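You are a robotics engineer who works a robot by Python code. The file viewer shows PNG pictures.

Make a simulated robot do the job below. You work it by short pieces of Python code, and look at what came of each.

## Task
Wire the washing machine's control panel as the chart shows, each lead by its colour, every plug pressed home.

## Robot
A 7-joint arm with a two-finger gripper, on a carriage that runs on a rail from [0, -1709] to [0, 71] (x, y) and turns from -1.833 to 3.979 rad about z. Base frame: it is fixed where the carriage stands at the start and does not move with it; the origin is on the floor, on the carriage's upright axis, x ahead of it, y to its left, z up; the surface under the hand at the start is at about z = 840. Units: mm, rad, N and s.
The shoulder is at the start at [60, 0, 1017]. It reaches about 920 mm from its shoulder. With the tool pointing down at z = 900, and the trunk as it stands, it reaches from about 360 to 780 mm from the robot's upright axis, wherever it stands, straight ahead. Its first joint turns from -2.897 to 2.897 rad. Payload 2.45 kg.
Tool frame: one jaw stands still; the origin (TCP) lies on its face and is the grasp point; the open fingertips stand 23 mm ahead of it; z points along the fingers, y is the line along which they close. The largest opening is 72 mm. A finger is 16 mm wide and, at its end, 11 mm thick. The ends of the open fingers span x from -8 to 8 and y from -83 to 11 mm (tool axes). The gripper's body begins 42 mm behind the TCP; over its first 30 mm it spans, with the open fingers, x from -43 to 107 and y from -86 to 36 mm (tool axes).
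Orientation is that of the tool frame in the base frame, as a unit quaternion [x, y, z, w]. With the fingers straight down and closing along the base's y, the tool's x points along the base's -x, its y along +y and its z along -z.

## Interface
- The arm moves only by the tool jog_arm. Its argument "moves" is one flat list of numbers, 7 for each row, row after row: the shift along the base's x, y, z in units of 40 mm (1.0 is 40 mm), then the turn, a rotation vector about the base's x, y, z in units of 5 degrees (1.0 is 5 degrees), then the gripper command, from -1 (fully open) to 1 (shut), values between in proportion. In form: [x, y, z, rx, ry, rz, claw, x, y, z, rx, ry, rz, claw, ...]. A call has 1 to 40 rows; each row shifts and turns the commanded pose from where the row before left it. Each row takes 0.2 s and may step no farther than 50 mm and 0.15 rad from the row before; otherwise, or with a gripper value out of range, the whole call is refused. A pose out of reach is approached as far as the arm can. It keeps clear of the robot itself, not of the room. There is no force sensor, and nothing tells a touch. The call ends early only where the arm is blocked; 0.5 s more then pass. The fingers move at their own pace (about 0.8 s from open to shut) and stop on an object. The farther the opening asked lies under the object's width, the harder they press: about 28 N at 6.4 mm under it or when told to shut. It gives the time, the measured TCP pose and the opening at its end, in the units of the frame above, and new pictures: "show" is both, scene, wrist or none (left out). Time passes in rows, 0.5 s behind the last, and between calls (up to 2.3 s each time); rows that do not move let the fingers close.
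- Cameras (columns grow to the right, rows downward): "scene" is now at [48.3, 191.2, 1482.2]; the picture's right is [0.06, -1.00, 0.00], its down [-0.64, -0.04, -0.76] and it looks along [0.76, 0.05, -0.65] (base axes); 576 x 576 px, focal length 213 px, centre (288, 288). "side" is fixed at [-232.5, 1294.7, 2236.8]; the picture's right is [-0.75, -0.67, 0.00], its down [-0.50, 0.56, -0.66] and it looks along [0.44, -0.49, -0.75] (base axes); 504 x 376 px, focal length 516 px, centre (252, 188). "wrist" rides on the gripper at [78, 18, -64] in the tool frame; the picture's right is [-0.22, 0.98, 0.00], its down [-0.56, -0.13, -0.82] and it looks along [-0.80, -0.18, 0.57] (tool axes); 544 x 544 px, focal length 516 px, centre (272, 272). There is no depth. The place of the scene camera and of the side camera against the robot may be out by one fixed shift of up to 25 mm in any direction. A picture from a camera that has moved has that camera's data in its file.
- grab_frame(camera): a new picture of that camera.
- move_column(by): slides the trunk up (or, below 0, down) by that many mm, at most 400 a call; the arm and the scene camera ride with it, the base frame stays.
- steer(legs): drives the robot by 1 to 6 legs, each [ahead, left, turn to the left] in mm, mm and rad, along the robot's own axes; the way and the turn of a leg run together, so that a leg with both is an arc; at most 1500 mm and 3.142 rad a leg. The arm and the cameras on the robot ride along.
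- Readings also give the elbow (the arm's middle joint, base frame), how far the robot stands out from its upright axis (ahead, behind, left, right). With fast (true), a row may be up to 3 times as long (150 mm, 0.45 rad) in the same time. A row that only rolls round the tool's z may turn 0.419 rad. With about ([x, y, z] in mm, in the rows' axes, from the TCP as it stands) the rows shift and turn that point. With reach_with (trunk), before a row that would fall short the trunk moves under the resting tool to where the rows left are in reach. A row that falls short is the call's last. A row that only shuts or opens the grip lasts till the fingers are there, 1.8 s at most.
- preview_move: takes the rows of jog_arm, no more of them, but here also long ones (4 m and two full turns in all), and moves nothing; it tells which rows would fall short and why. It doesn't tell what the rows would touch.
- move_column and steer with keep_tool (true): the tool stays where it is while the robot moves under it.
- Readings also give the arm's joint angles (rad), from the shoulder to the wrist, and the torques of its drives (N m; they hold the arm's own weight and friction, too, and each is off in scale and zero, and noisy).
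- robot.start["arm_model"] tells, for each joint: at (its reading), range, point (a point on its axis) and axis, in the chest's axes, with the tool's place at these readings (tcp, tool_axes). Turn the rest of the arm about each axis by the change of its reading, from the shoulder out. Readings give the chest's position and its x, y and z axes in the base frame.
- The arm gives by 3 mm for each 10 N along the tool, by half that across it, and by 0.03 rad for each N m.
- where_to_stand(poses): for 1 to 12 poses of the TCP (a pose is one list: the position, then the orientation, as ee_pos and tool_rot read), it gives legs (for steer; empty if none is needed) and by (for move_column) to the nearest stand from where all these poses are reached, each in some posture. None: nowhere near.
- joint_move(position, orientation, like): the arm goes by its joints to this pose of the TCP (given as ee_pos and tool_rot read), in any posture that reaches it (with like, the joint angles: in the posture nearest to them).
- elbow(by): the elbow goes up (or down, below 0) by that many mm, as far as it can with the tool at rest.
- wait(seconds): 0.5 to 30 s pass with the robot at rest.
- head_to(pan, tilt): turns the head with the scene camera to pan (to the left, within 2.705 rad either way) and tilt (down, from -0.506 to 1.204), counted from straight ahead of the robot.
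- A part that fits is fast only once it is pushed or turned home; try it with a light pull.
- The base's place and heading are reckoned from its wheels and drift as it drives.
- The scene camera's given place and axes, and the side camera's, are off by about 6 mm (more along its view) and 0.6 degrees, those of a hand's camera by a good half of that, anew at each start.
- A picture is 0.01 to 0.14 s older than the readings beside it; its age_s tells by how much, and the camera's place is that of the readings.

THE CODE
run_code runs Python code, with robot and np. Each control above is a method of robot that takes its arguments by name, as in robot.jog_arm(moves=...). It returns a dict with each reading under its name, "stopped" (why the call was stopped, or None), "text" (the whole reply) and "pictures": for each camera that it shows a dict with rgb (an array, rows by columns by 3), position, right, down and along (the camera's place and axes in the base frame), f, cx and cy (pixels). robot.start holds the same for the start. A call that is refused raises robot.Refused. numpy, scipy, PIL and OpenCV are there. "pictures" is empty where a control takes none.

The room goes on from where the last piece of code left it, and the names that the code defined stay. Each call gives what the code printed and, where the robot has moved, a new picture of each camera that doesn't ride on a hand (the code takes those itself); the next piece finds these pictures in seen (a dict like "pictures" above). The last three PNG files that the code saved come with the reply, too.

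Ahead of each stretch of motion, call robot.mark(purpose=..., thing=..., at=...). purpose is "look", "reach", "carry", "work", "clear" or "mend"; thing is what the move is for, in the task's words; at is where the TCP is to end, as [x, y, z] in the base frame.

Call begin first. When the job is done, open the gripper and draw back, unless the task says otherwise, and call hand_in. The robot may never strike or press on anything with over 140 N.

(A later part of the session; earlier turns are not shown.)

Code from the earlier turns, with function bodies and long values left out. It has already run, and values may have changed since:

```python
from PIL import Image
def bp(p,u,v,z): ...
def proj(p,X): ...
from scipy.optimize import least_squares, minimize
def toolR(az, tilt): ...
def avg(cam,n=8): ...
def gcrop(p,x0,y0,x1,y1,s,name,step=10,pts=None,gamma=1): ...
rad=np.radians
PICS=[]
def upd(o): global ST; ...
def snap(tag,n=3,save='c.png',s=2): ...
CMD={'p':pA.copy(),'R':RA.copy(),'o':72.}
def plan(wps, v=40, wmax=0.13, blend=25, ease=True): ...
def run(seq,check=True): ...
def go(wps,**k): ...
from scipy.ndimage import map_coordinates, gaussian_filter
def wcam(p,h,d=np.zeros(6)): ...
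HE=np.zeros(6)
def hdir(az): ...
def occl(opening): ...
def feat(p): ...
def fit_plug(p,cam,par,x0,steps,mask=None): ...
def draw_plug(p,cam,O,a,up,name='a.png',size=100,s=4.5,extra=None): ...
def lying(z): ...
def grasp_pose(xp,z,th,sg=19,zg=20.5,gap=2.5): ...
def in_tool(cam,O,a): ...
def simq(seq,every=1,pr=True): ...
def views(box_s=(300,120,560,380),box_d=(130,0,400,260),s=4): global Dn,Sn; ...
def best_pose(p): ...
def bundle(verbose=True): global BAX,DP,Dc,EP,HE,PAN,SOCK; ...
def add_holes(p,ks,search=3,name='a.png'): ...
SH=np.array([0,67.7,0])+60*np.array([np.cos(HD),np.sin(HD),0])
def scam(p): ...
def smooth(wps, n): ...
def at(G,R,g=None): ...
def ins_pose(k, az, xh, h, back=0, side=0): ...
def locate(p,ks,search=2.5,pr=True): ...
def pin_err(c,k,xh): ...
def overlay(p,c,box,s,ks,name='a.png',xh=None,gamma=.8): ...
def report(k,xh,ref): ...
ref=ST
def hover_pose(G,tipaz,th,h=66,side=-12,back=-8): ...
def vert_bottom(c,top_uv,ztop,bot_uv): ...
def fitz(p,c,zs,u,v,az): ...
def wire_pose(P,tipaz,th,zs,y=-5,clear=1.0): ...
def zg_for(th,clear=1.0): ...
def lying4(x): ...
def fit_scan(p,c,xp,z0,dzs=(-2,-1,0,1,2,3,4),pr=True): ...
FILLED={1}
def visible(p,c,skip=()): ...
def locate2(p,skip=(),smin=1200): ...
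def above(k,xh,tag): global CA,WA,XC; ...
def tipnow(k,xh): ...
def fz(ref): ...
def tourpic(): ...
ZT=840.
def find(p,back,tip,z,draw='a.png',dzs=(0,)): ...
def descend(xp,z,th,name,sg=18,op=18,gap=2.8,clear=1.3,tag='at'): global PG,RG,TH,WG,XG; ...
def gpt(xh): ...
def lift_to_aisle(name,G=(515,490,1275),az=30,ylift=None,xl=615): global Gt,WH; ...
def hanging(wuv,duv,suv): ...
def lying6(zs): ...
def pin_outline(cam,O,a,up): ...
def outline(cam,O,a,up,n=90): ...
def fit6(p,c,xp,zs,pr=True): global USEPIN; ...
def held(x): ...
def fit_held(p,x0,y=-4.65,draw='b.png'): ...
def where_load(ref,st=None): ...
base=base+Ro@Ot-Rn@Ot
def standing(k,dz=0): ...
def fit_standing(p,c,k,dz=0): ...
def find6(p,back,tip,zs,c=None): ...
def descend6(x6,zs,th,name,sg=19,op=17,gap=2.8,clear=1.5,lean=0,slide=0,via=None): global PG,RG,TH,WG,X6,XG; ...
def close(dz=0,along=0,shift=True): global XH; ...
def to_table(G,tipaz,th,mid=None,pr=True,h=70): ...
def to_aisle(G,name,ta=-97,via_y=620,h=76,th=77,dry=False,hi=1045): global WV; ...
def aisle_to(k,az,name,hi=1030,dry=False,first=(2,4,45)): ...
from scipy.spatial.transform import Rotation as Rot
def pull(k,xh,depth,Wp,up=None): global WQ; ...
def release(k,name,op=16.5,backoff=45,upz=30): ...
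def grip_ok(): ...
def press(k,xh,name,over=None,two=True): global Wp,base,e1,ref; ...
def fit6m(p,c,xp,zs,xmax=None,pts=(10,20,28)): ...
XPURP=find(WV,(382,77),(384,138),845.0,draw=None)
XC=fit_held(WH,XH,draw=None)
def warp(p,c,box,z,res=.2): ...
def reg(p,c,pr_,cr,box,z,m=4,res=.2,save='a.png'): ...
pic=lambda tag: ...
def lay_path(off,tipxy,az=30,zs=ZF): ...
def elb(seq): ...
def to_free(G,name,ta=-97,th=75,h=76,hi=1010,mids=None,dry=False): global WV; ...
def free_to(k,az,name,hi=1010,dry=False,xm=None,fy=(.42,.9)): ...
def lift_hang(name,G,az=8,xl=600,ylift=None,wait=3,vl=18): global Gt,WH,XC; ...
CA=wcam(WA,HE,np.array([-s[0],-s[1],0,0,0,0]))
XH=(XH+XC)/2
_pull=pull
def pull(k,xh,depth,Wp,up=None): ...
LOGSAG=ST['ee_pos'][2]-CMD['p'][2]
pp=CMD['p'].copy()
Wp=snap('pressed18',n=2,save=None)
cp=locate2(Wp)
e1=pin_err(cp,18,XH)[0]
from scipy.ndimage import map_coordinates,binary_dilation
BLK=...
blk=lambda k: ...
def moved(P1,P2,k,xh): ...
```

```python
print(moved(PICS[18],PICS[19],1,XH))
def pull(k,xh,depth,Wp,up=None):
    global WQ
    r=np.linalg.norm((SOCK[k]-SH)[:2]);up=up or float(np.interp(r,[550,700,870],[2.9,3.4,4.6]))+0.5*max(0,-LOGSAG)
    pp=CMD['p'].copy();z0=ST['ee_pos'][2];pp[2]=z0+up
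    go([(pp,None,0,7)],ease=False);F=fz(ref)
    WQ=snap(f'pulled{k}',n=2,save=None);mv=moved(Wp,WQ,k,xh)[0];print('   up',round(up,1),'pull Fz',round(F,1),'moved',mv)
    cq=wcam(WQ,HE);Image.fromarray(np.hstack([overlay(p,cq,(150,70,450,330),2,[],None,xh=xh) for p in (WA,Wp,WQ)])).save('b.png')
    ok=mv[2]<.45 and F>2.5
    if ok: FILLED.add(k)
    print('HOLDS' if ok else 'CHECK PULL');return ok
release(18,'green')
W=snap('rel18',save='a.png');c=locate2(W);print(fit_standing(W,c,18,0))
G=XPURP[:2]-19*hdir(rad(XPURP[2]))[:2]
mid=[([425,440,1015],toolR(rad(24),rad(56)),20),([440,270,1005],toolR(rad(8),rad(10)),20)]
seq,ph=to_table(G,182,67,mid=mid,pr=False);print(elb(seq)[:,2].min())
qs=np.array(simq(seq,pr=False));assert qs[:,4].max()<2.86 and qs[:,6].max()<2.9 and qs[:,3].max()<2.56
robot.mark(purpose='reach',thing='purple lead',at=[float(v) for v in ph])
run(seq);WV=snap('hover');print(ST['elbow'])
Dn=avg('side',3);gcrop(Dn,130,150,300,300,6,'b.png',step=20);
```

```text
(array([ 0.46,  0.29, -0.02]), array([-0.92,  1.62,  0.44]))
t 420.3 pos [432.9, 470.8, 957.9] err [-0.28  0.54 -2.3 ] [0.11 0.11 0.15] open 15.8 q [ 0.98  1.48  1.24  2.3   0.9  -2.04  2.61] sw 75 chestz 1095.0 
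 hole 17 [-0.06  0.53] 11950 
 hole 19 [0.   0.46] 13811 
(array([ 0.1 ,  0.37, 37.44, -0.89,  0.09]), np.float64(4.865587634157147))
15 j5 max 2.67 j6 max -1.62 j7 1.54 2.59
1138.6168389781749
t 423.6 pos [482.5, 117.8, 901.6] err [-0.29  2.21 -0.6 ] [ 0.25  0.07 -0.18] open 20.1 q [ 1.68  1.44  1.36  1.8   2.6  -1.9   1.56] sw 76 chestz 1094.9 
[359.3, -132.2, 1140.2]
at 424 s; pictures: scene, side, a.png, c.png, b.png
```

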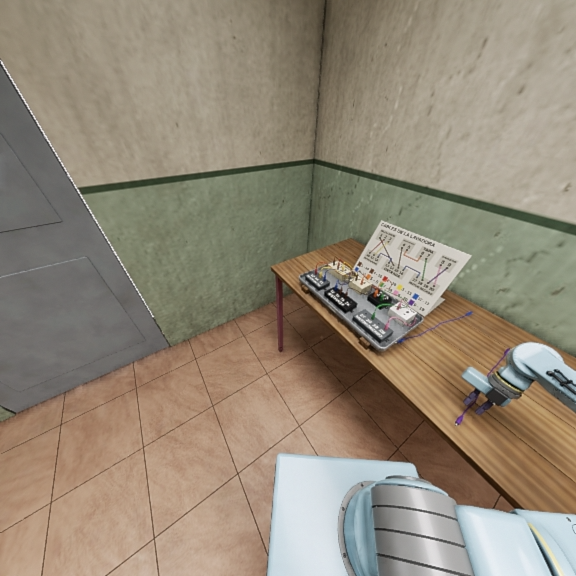

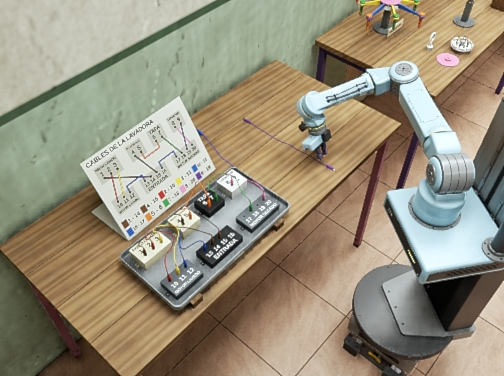

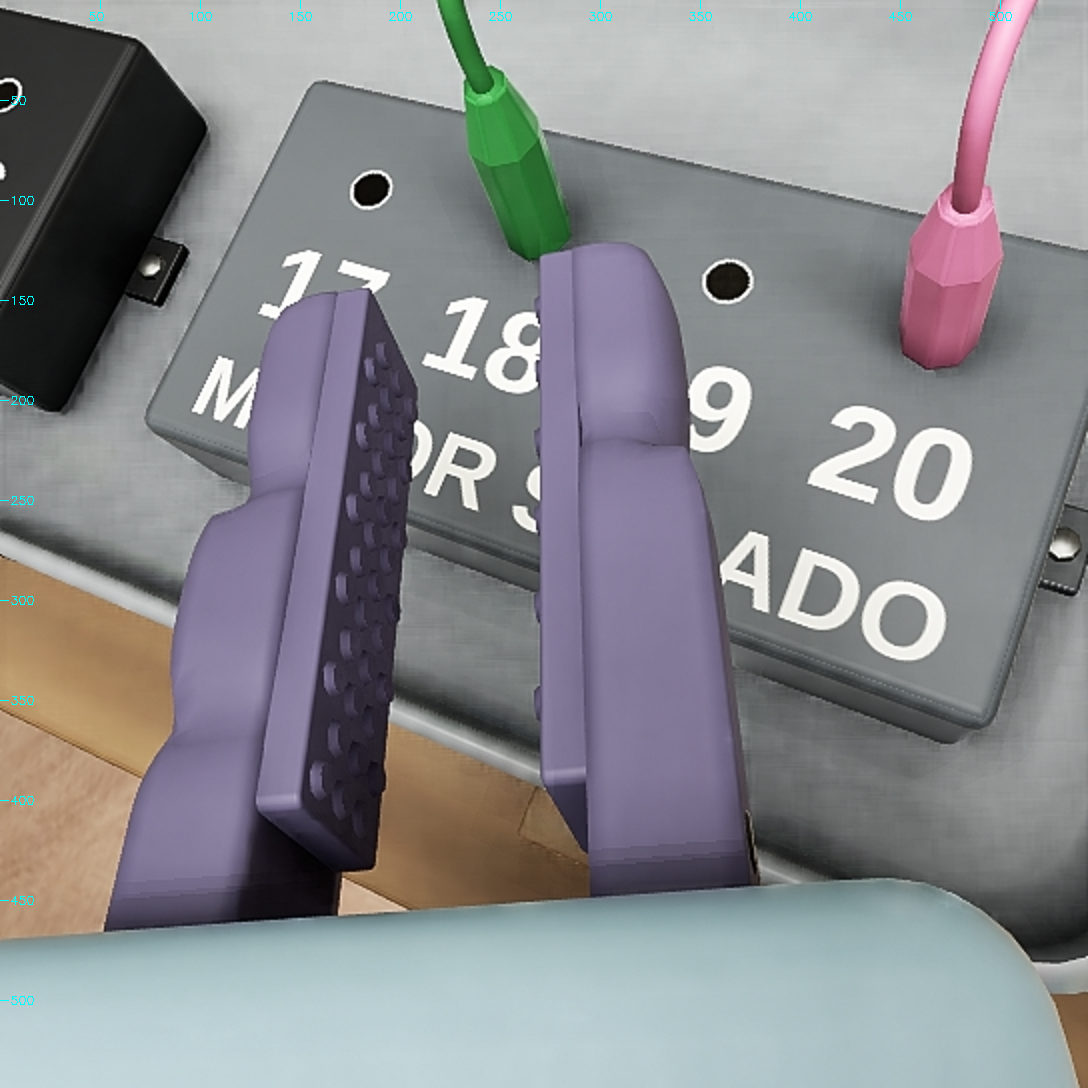

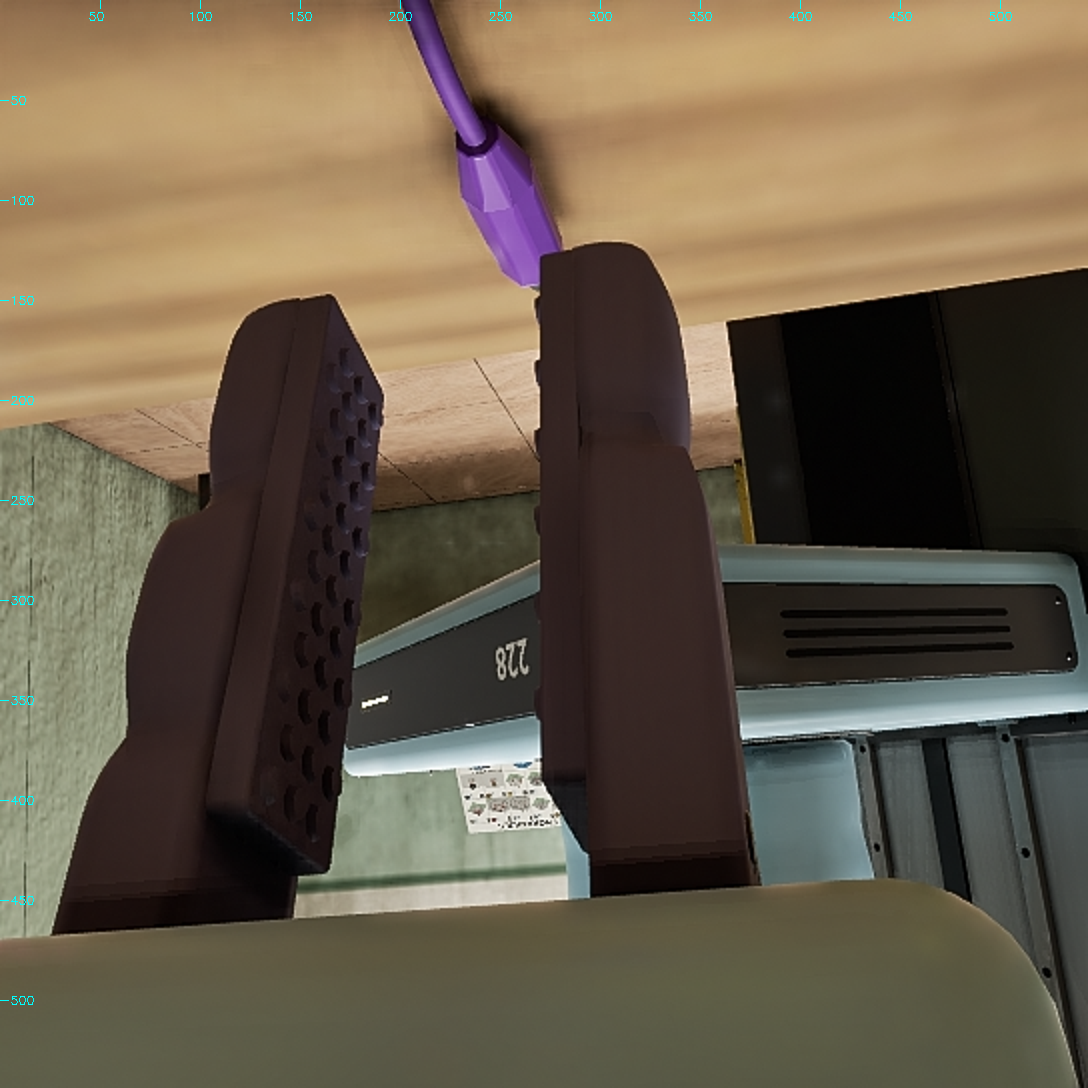

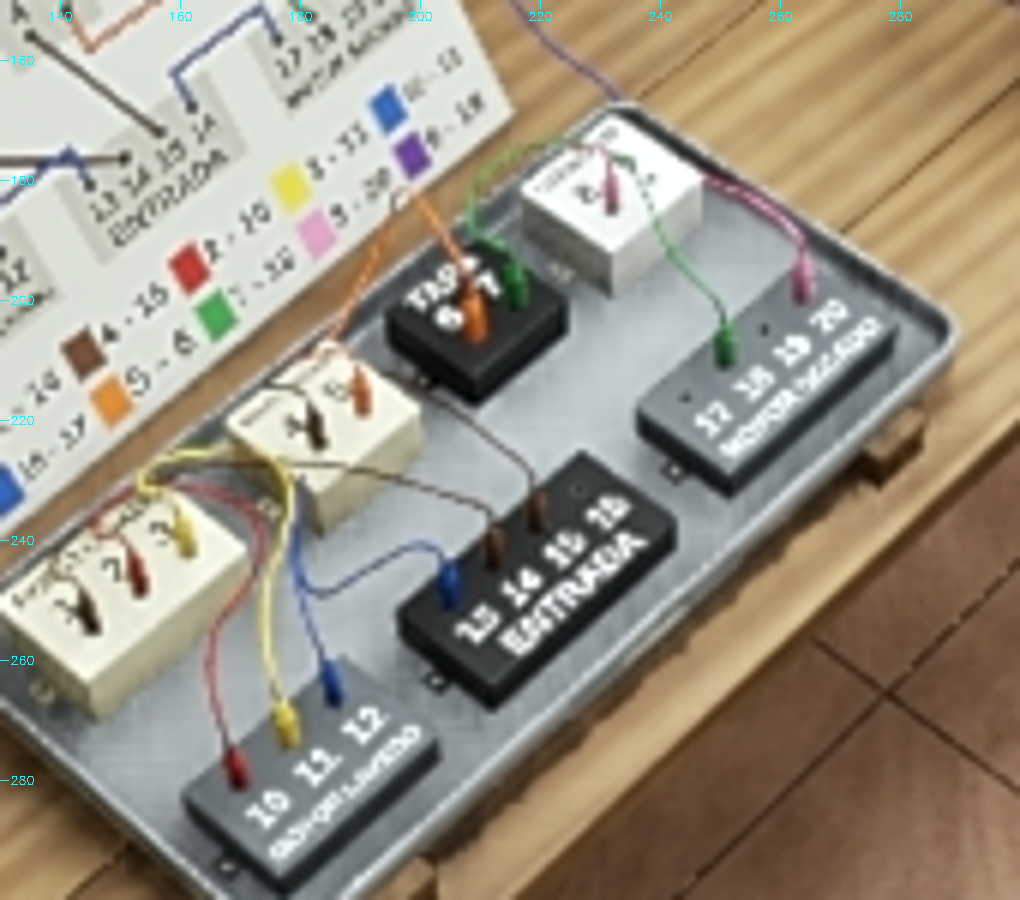

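```python
xp=find(WV,(238,69),(271,138),845.4,draw='c.png')
descend(xp,845.3,67,'purple lead',sg=19.5,op=17)
if grip_ok(): close()
```

```text
len 41.0 plug [ 420.08  125.74 -178.21] 845.4 5.01
t 424.9 pos [448.5, 120.0, 864.7] err [-0.04  0.67 -1.2 ] [0.25 0.21 0.03] open 16.8 q [ 1.71  1.53  1.33  1.91  2.48 -1.85  1.62] sw 79 chestz 1099.1 
plug [ 422.3   124.51 -177.82] 846.3 5.36 in tool [-15.59  -5.88  27.09] [-0.92  0.01  0.39] zg 20.41
ymid -6.0 zg 20.4 sg 17.0
at 425 s; pictures: scene, side, c.png, b.png
```

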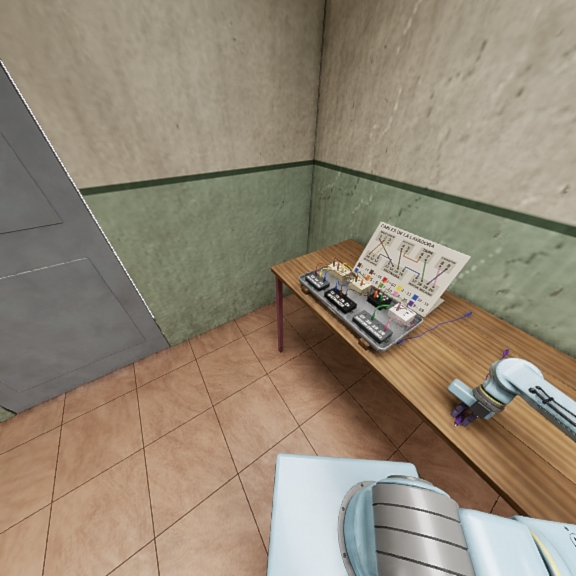

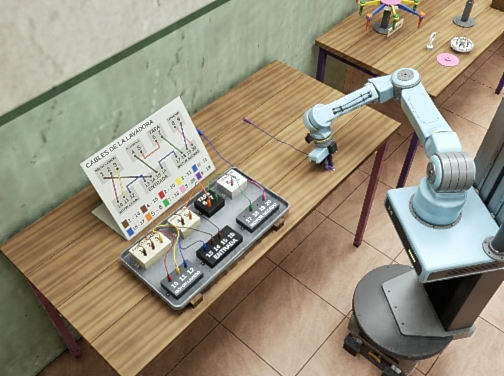

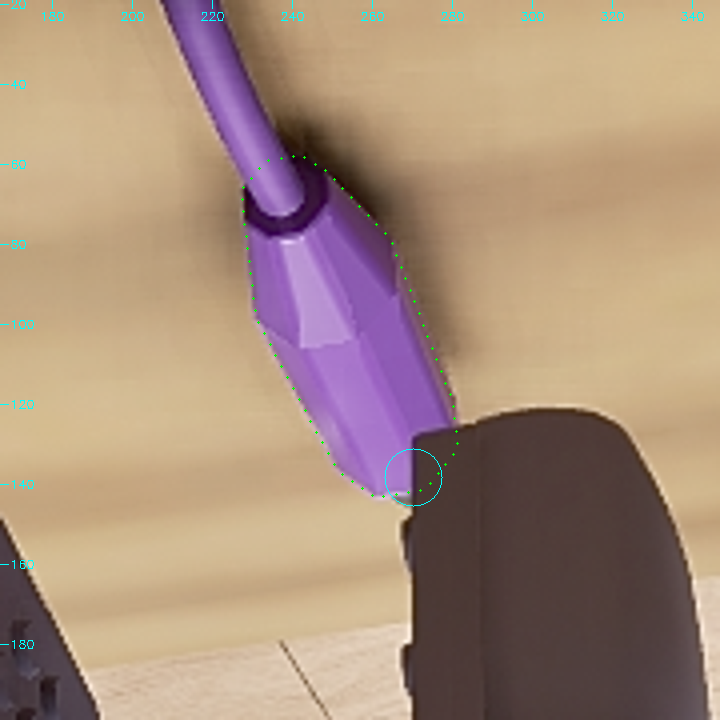

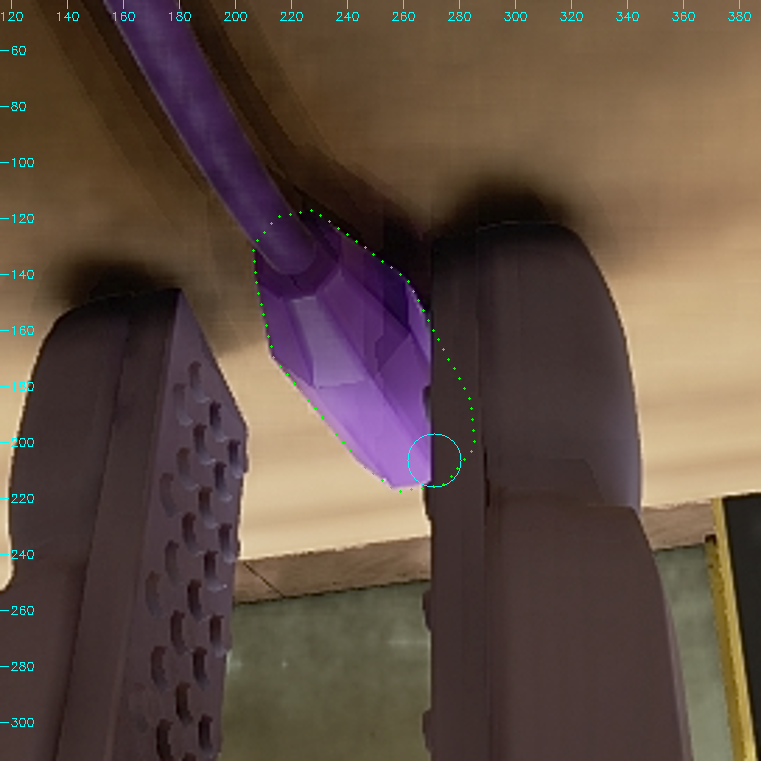

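```python
close()
assert -19<XH[0]<-14.5 and 64<XH[3]<70
lift_hang('purple lead',(548,150,1240),az=5,xl=590,ylift=130,vl=12)
views(box_s=(400,280,560,440),box_d=(230,90,350,210),s=5)
```

```text
t 426.0 pos [448.5, 120.6, 865.1] err [-0.01  0.19 -0.8 ] [0.25 0.21 0.03] open 8.5 q [ 1.71  1.52  1.33  1.91  2.48 -1.85  1.63] sw 79 chestz 1098.9 
held [-15.28  -4.65  27.37  65.96  -1.7 ] [3.78, 3.57, 3.51, 3.48, 3.47, 3.43, 3.41]
zg 20.55 expected [-15.59  -5.88  27.09] 67
j [ 1.71  1.09  1.36  1.91  1.45 -1.91  1.64] [ 1.97  1.5   1.98  2.23  2.57 -1.45  1.95]
t 430.2 pos [529.0, 143.3, 1245.5] err [-0.71 -0.43 -2.87] [-0.22 -0.03  0.18] open 8.5 q [ 1.91  1.22  2.06  2.24  1.53 -1.64  1.82] sw 89 chestz 1099.0 
[271.6, -178.1, 1256.6]
held [-15.41  -4.65  27.4   66.23  -2.68] [4.01, 3.95, 3.9, 3.81, 3.46, 3.42, 3.29]
at 436 s; pictures: scene, side, c.png, a.png, b.png
```

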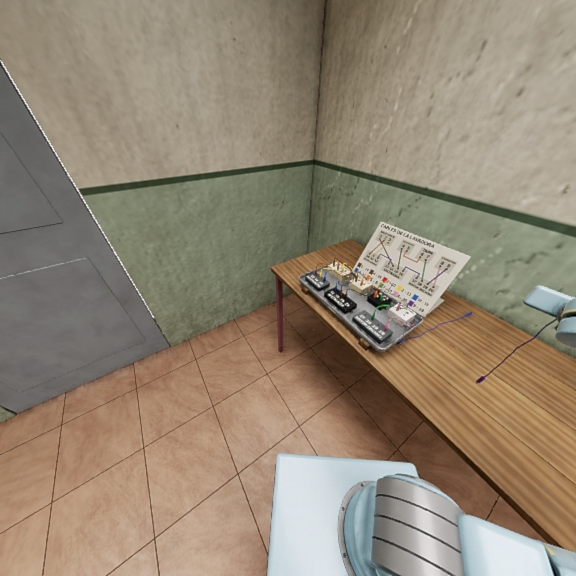

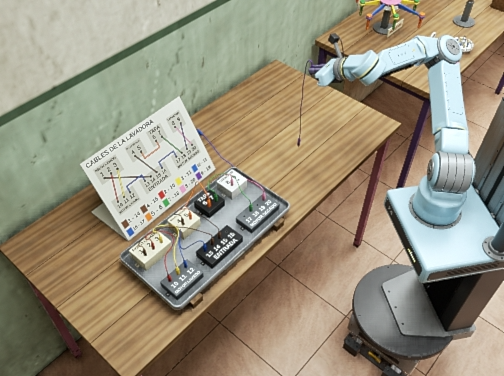

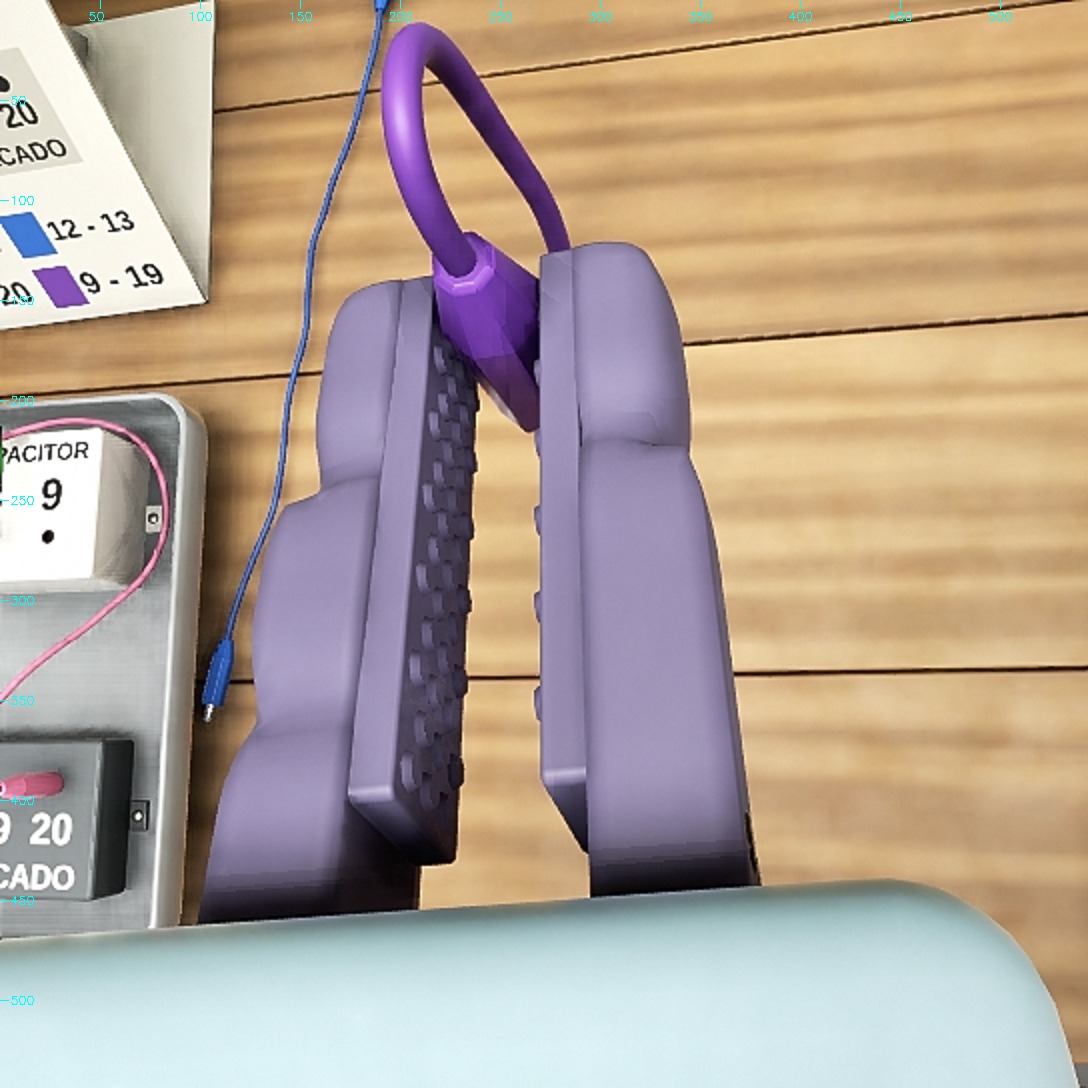

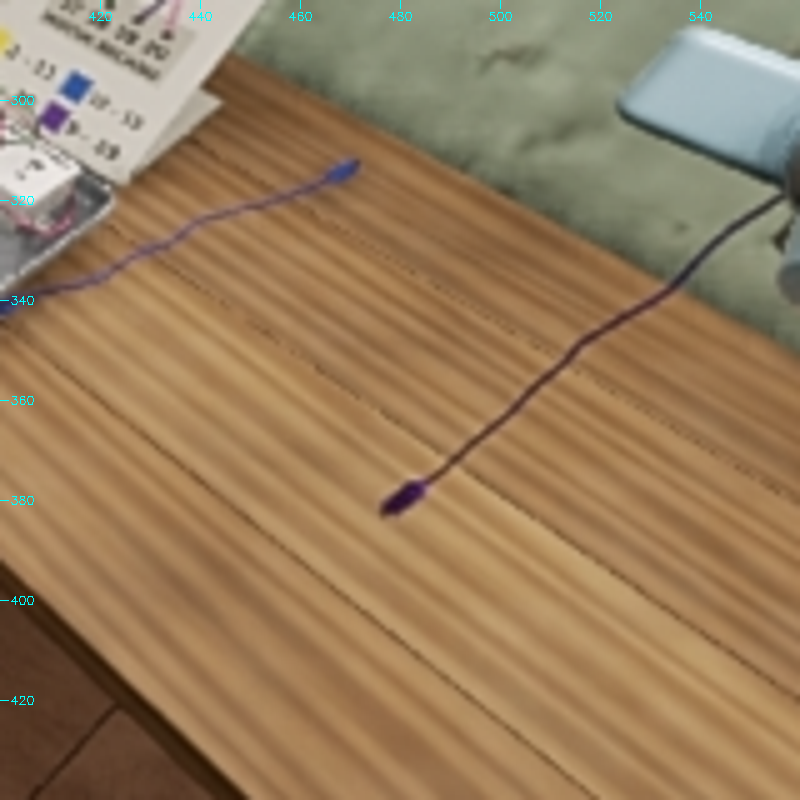

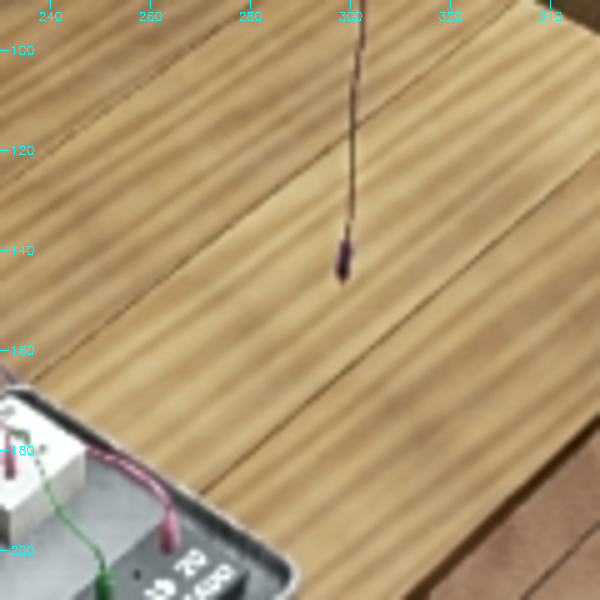

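```python
XH=(XH+XC)/2;Gt=gpt(XH)
off=hanging(None,(298.7,142.3),(480.3,379.6))
wp,R1,(x,y,zt)=lay_path(off,(568,158),az=5,zs=ZT);print(x,y,zt)
pI,RI=ins_pose(9,33,XH,8);R2=toolR(rad(15),rad(XH[3]));R3=toolR(rad(26),rad(XH[3]))
wp+=[(at([560,285,1118],R2),R2,0,36),(at([578,370,1075],R3),R3,0,36),(at([597,440,1020],RI),RI,0,34),(pI+[0,0,30],RI,0,28),(pI,RI,0,12)]
seq=plan(wp);qs=np.array(simq(seq,4));assert qs[:,6].max()<2.9;print(elb(seq)[-1])
robot.mark(purpose='carry',thing='purple plug to socket 9',at=[float(v) for v in pI])
run(seq);print(ST['elbow']);above(9,XH,'above9');views(box_s=(350,260,530,440),box_d=(170,110,340,270),s=4.5)
```

```text
hanging [565.96 156.28 909.09] [array([0.2, 0.7]), array([ 0.8, -0.3])] offset [  17.93    6.27 -330.9 ]
550.0675056531576 151.72628719788122 1194.9010401378846
0 [ 530.14  143.46 1241.7 ] [ 1.9   1.23  2.05  2.24  1.53 -1.65  1.83] 0.0 0.01 
4 [ 532.3   155.76 1192.65] [ 1.86  1.3   1.96  2.32  1.42 -1.7   1.93] 0.0 0.04 
8 [ 540.25  244.37 1138.86] [ 1.63  1.38  1.82  2.31  1.29 -1.78  2.03] 0.0 0.07 
12 [ 565.11  364.13 1078.05] [ 1.4   1.48  1.66  2.15  1.01 -1.49  1.83] 0.0 0.08 
16 [586.12 431.13 990.55] [ 1.27  1.61  1.51  1.98  0.75 -1.29  1.75] 0.0 0.06 
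19 [586.12 431.13 961.87] [ 1.27  1.65  1.46  1.97  0.67 -1.27  1.77] 0.0 0.01 
[ 430.34   15.83 1062.35]
t 439.9 pos [586.1, 431.6, 958.8] err [-0.02  0.47 -3.07] [-0.09 -0.08  0.2 ] open 8.5 q [ 1.28  1.73  1.53  1.97  0.69 -1.3   1.67] sw 95 chestz 1096.7 
[424.3, 15.6, 1031.3]
held [-12.77  -4.65  27.44  62.28   7.55] [3.9, 3.79, 3.79, 3.59, 3.53, 3.43, 2.97]
pin err (array([1.31, 1.41, 8.39]), array([3.27, 1.97])) with earlier fit [-0.16  0.44  6.04]
at 440 s; pictures: scene, side, c.png, a.png, b.png
```

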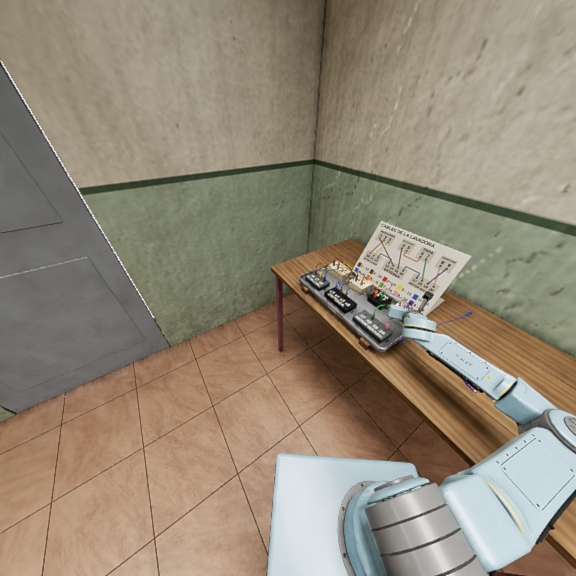

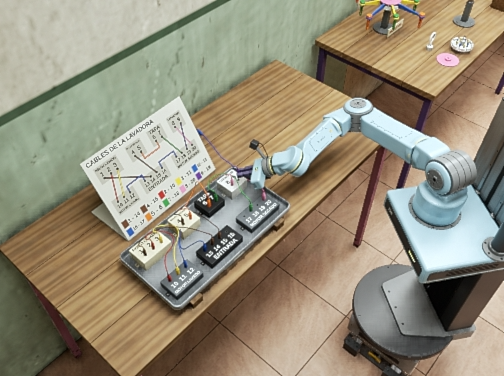

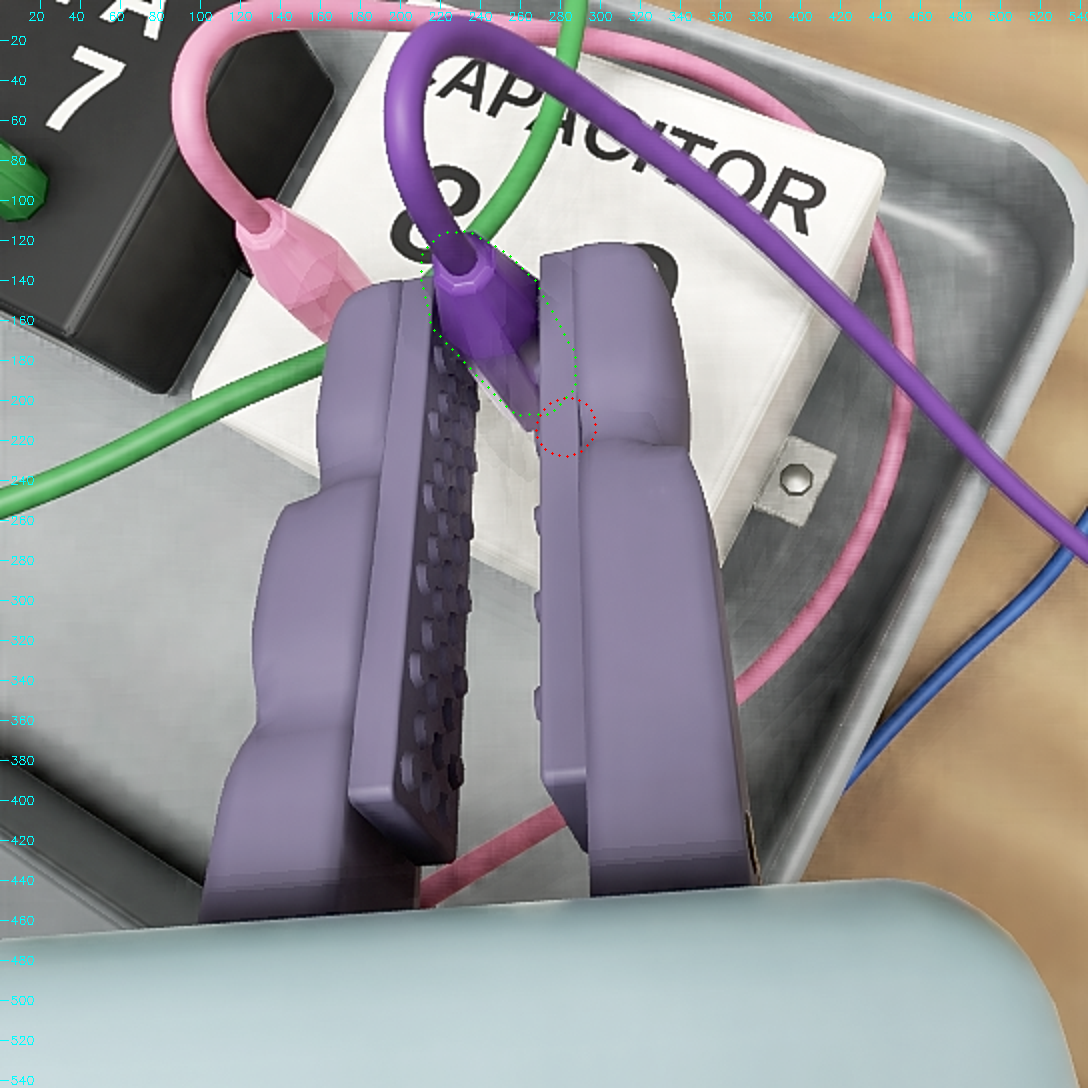

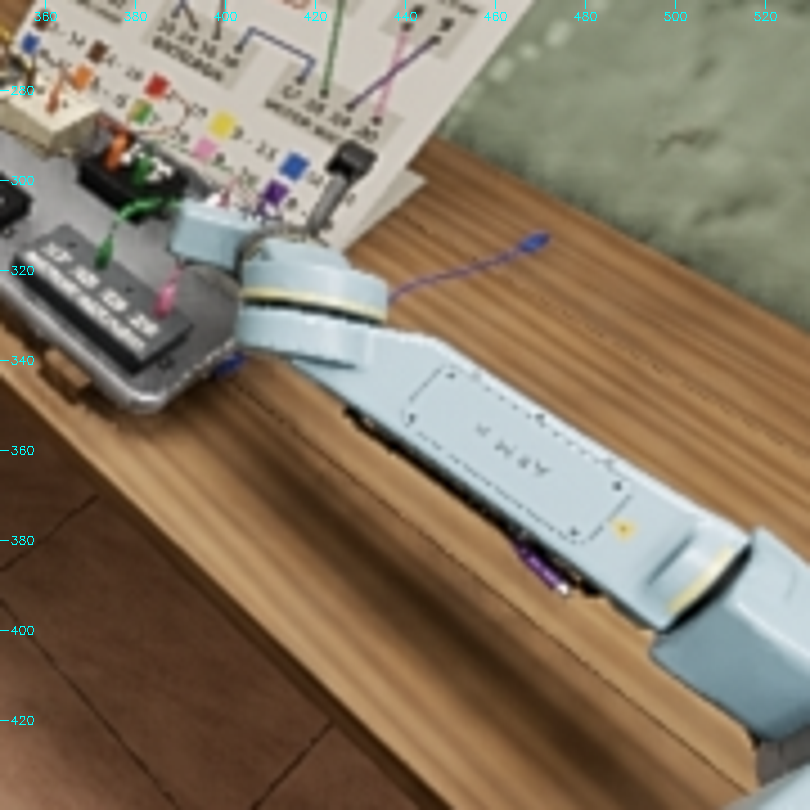

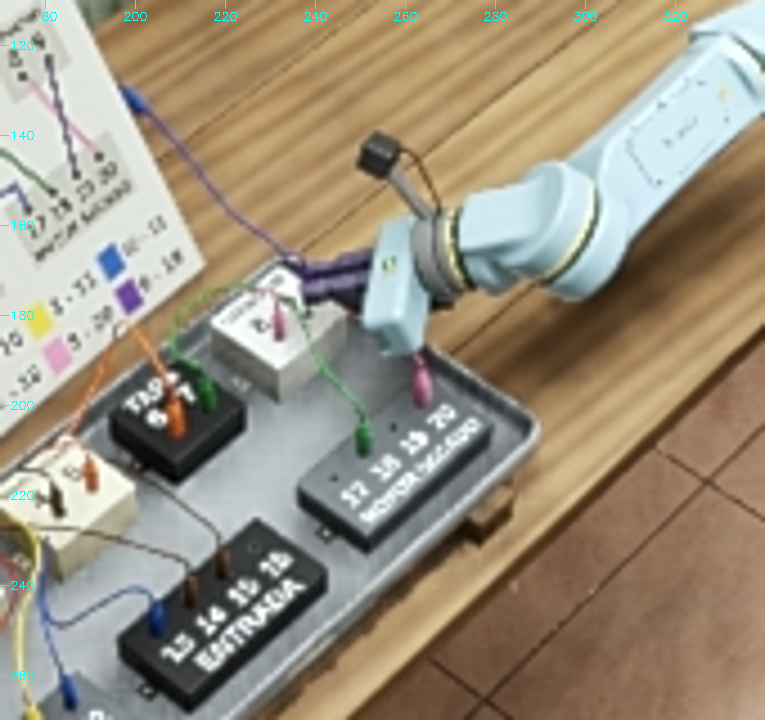

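```python
P8=pic('above8');c8=locate2(P8)
s=reg(WA,CA,P8,c8,(630,648,428,445),918.75)
assert np.abs(s).max()<2.1
CA=wcam(WA,HE,np.array([-s[0],-s[1],0,0,0,0]));print(pin_err(CA,9,XH));overlay(WA,CA,(190,90,320,240),5,[9],'c.png',xh=XH)
LOGSAG=ST['ee_pos'][2]-CMD['p'][2]
ok=press(9,XH,'purple',over=9,two=True)
```

```text
hole 9 [-0.36  0.43] 7836 
shift of the world as seen [-0.2  0. ] score 0.76
(array([0.04, 0.44, 6.04]), array([ 0.08, -0.12]))
t 441.2 pos [585.5, 430.1, 949.7] err [-0.58 -0.6   0.87] [ 0.08 -0.2   0.42] open 8.5 q [ 1.28  1.75  1.52  1.97  0.65 -1.28  1.67] sw 96 chestz 1096.8 
   tip [-0.6  -0.89 -4.11] Fz -7.4
t 442.0 pos [586.0, 430.8, 944.4] err [-0.08  0.1   7.57] [ 0.63 -0.73  0.26] open 8.5 q [ 1.28  1.77  1.51  1.96  0.62 -1.28  1.68] sw 96 chestz 1096.4 
   tip [ 0.26  0.11 -9.14] Fz -22.2
   by camera [-0.2   0.72 -9.39]
t 442.8 pos [585.7, 431.0, 943.9] err [-0.38  0.3  -5.28] [-0.4   0.19  0.35] open 8.5 q [ 1.28  1.76  1.51  1.96  0.66 -1.29  1.66] sw 96 chestz 1100.2 
   up 4.8 pull Fz 7.7 moved [0.31 0.79 0.02]
HOLDS
at 443 s; pictures: scene, side, a.png, c.png, b.png
```

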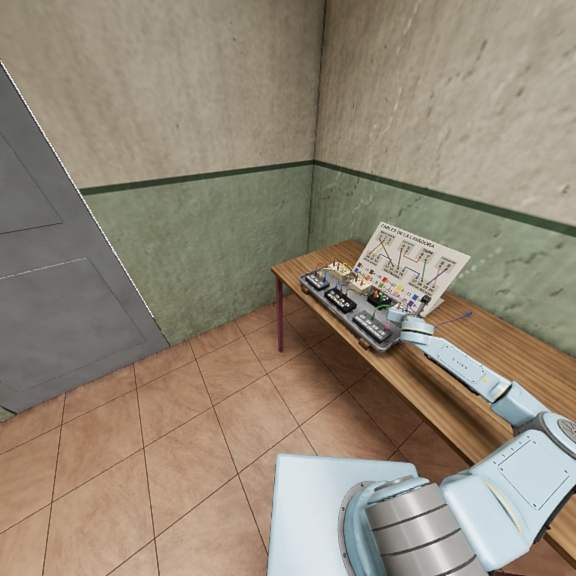

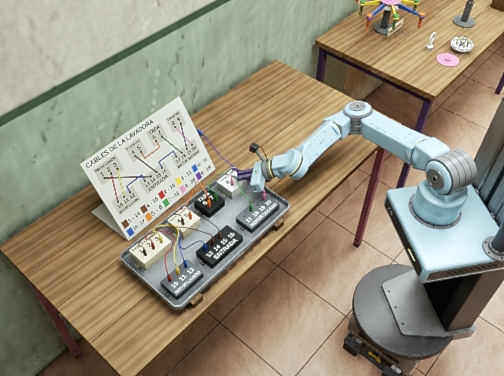

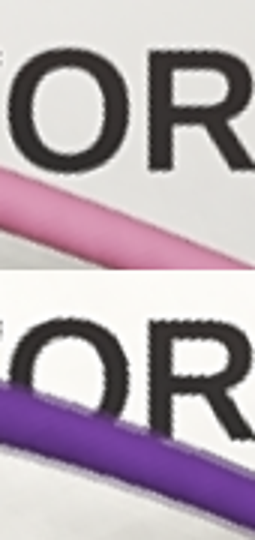

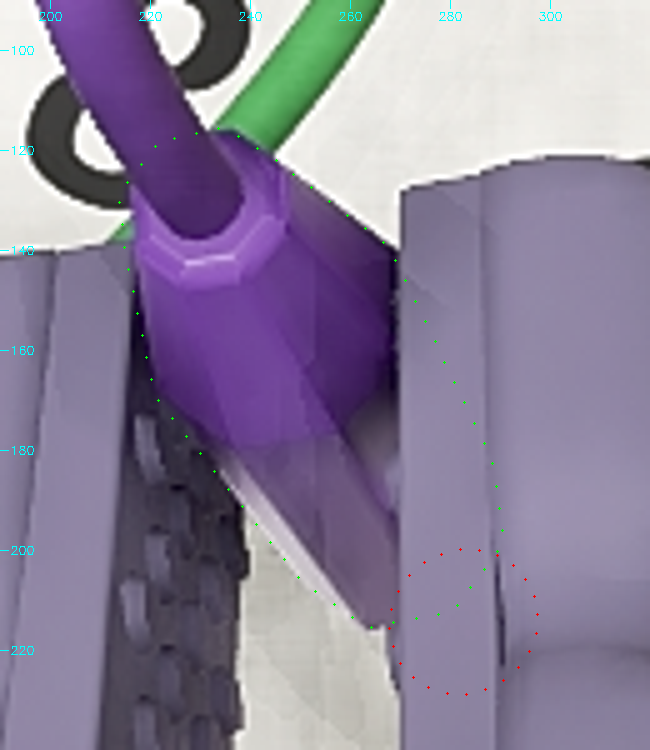

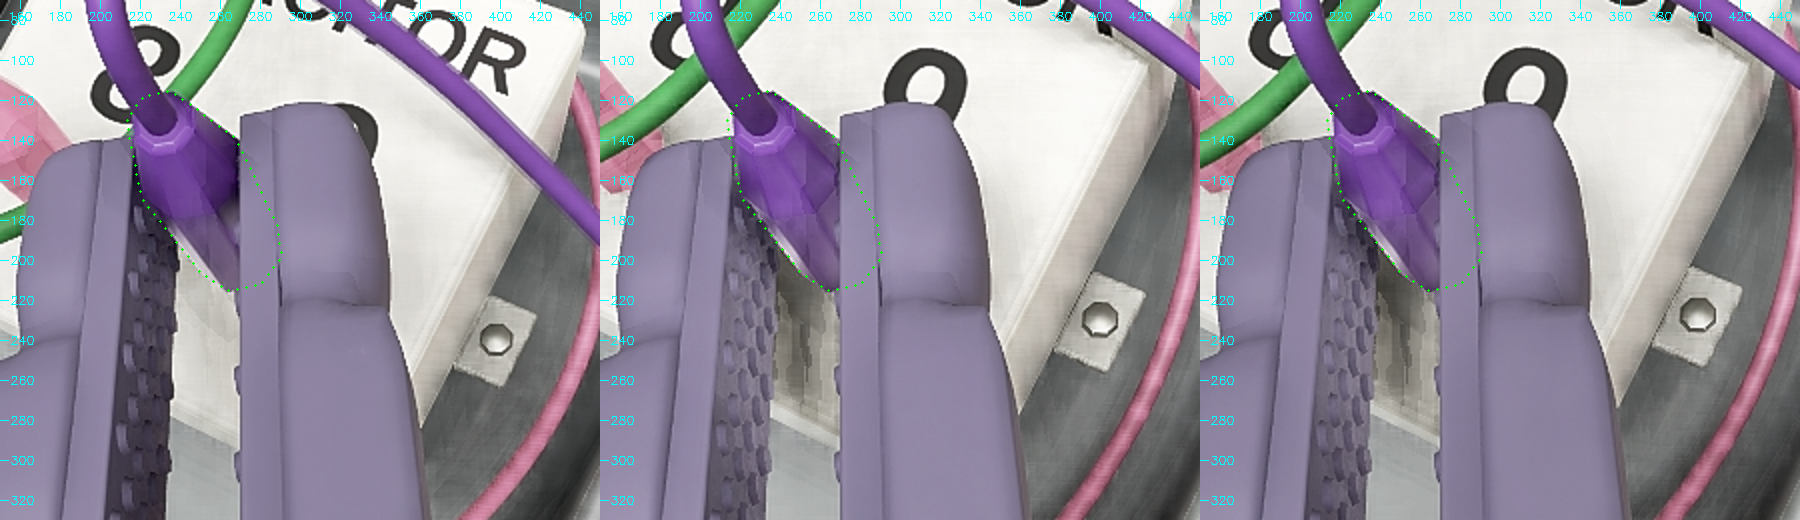

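```python
S2=scam(Sn);B=bp(S2,464.3+1.2,380.3+.5,847);T=bp(S2,475+1.2,390.5+.5,843);ta=np.degrees(np.arctan2(*(T-B)[1::-1]));print(B,T,ta)
release(9,'purple',op=15.2)
W=snap('rel9',save=None);c=locate2(W)
for k in(8,9): print(fit_standing(W,c,k,0))
G=B+(T-B)*.35
to_free(G[:2],'purple lead, second plug',ta=-99,th=75);print(ST['elbow'])
Image.fromarray(gcrop(W,0,0,544,330,2,None,step=50)).save('a.png')
```

```text
[578.85 177.43 847.  ] [575.13 141.08 843.  ] -95.8490083285886
t 444.3 pos [551.4, 404.4, 975.0] err [ 1.43  0.73 -1.68] [-0.03  0.04  0.28] open 14.6 q [ 1.35  1.72  1.54  2.13  0.73 -1.4   1.73] sw 96 chestz 1100.4 
 hole 19 [-0.18 -0.34] 9033 
(array([-0.33, -0.38, 29.47,  0.13,  0.08]), np.float64(4.733831399239195))
(array([ -0.01,   0.24, -12.4 ,   0.34,  -1.69]), np.float64(5.012419444935369))
14 [ 1.36  1.53  1.57  1.54  0.84 -2.43  0.57] [ 1.46  1.7   1.74  2.14  2.39 -1.31  1.65] elbow min z 1049.0
t 447.5 pos [596.0, 197.8, 913.3] err [ 0.8  -1.63 -1.45] [-0.14  0.31  0.04] open 20.0 q [ 1.32  1.32  1.21  1.53  2.32 -1.79  0.21] sw 65 chestz 1098.5 
[416.6, -2.8, 1182.7]
at 448 s; pictures: scene, side, c.png, a.png
```

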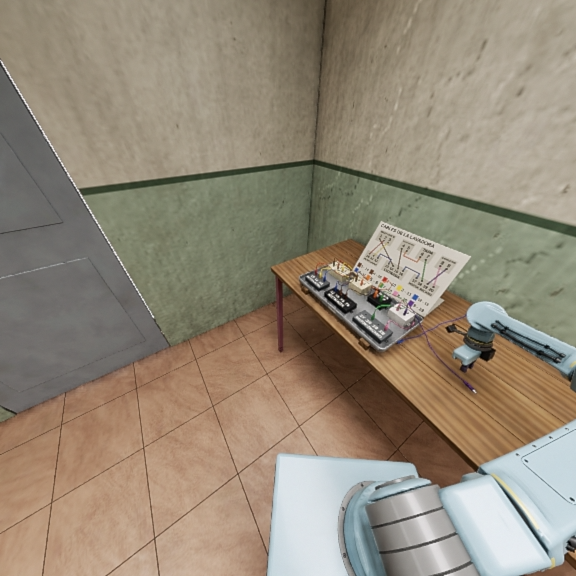

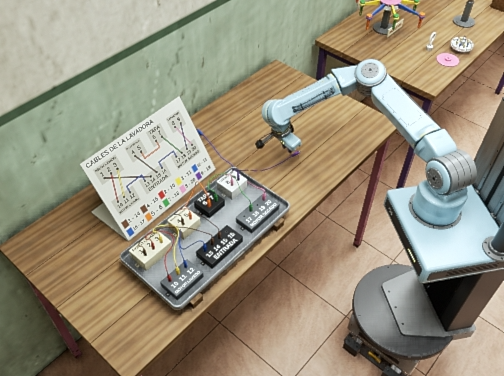

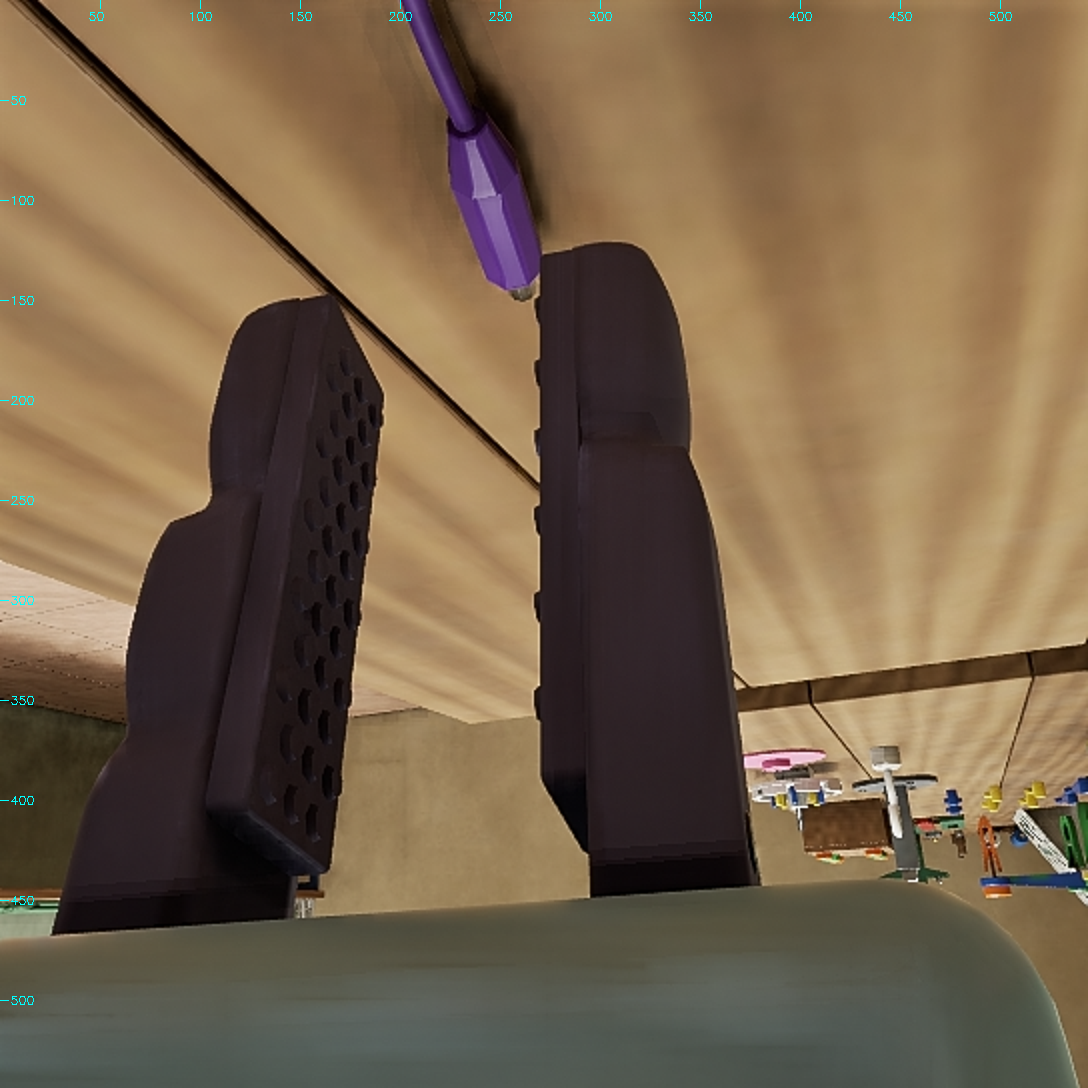

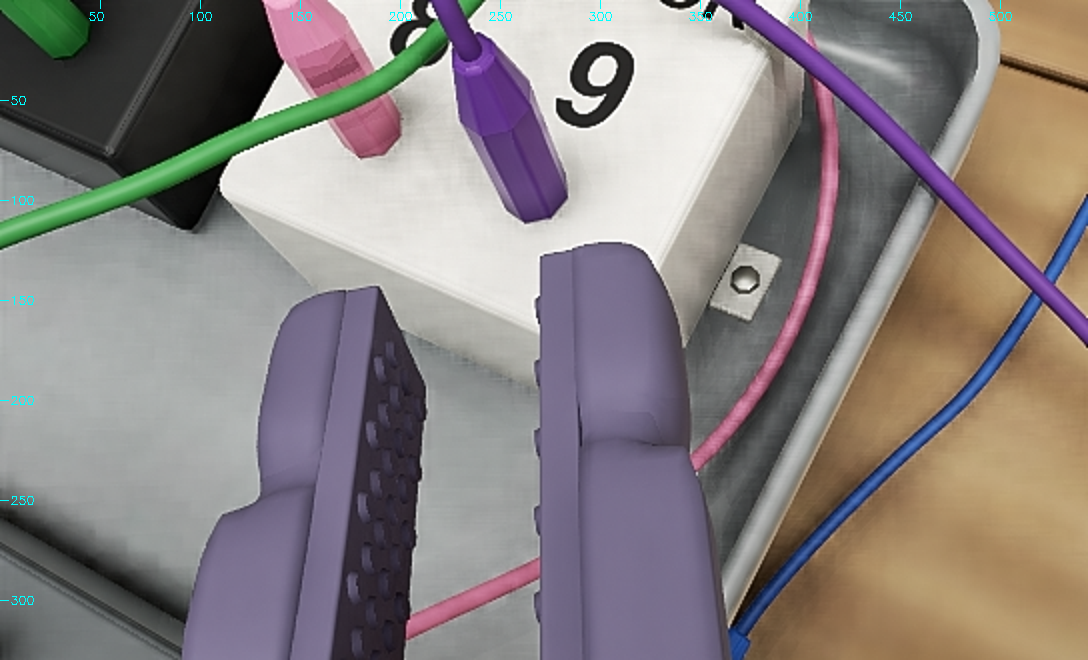

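```python
x6=find6(WV,(233,62),(260,143),840.4,c=wcam(WV,HE));print(x6)
Image.open('a.png').save('c.png')
descend6(x6,840.4,70.5,'purple lead, second plug',sg=19.3,op=17,gap=2.8,clear=2.0)
if grip_ok(): close()
```

```text
5.81 [ 571.46  140.76 -101.59    0.04   -4.36]
   5.81 [ 571.47  140.76 -101.59    0.03   -4.36]
   5.8 [ 571.46  140.77 -101.6     0.05   -4.44]
G [575.28 159.37 845.56]
[ 571.46  140.76 -101.59    0.04   -4.36]
t 448.8 pos [584.0, 166.6, 865.5] err [-0.1   1.09 -1.25] [-0.08  0.13  0.29] open 17.1 q [ 1.35  1.38  1.13  1.57  2.23 -1.77  0.26] sw 64 chestz 1101.6 
plug [ 571.75  143.31 -101.75    0.66   -3.04] in tool [-16.55  -6.9   26.3 ] [-0.94 -0.01  0.35] th 69.8 zg 20.2
ymid -6.8 zg 20.2 sg 17.6
t 449.7 pos [583.3, 166.5, 865.8] err [ 1.04  0.61 -0.95] [-0.16  0.2   0.19] open 9.3 q [ 1.35  1.38  1.13  1.57  2.23 -1.77  0.27] sw 63 chestz 1101.6 
held [-16.22  -4.65  26.61  70.14  -1.24] [4.37, 4.31, 4.22, 4.12, 4.11, 4.07, 3.87]
zg 20.75 expected [-16.55  -6.9   26.3 ] 69.76312002732126
at 450 s; pictures: scene, side, c.png, b.png, a.png
```

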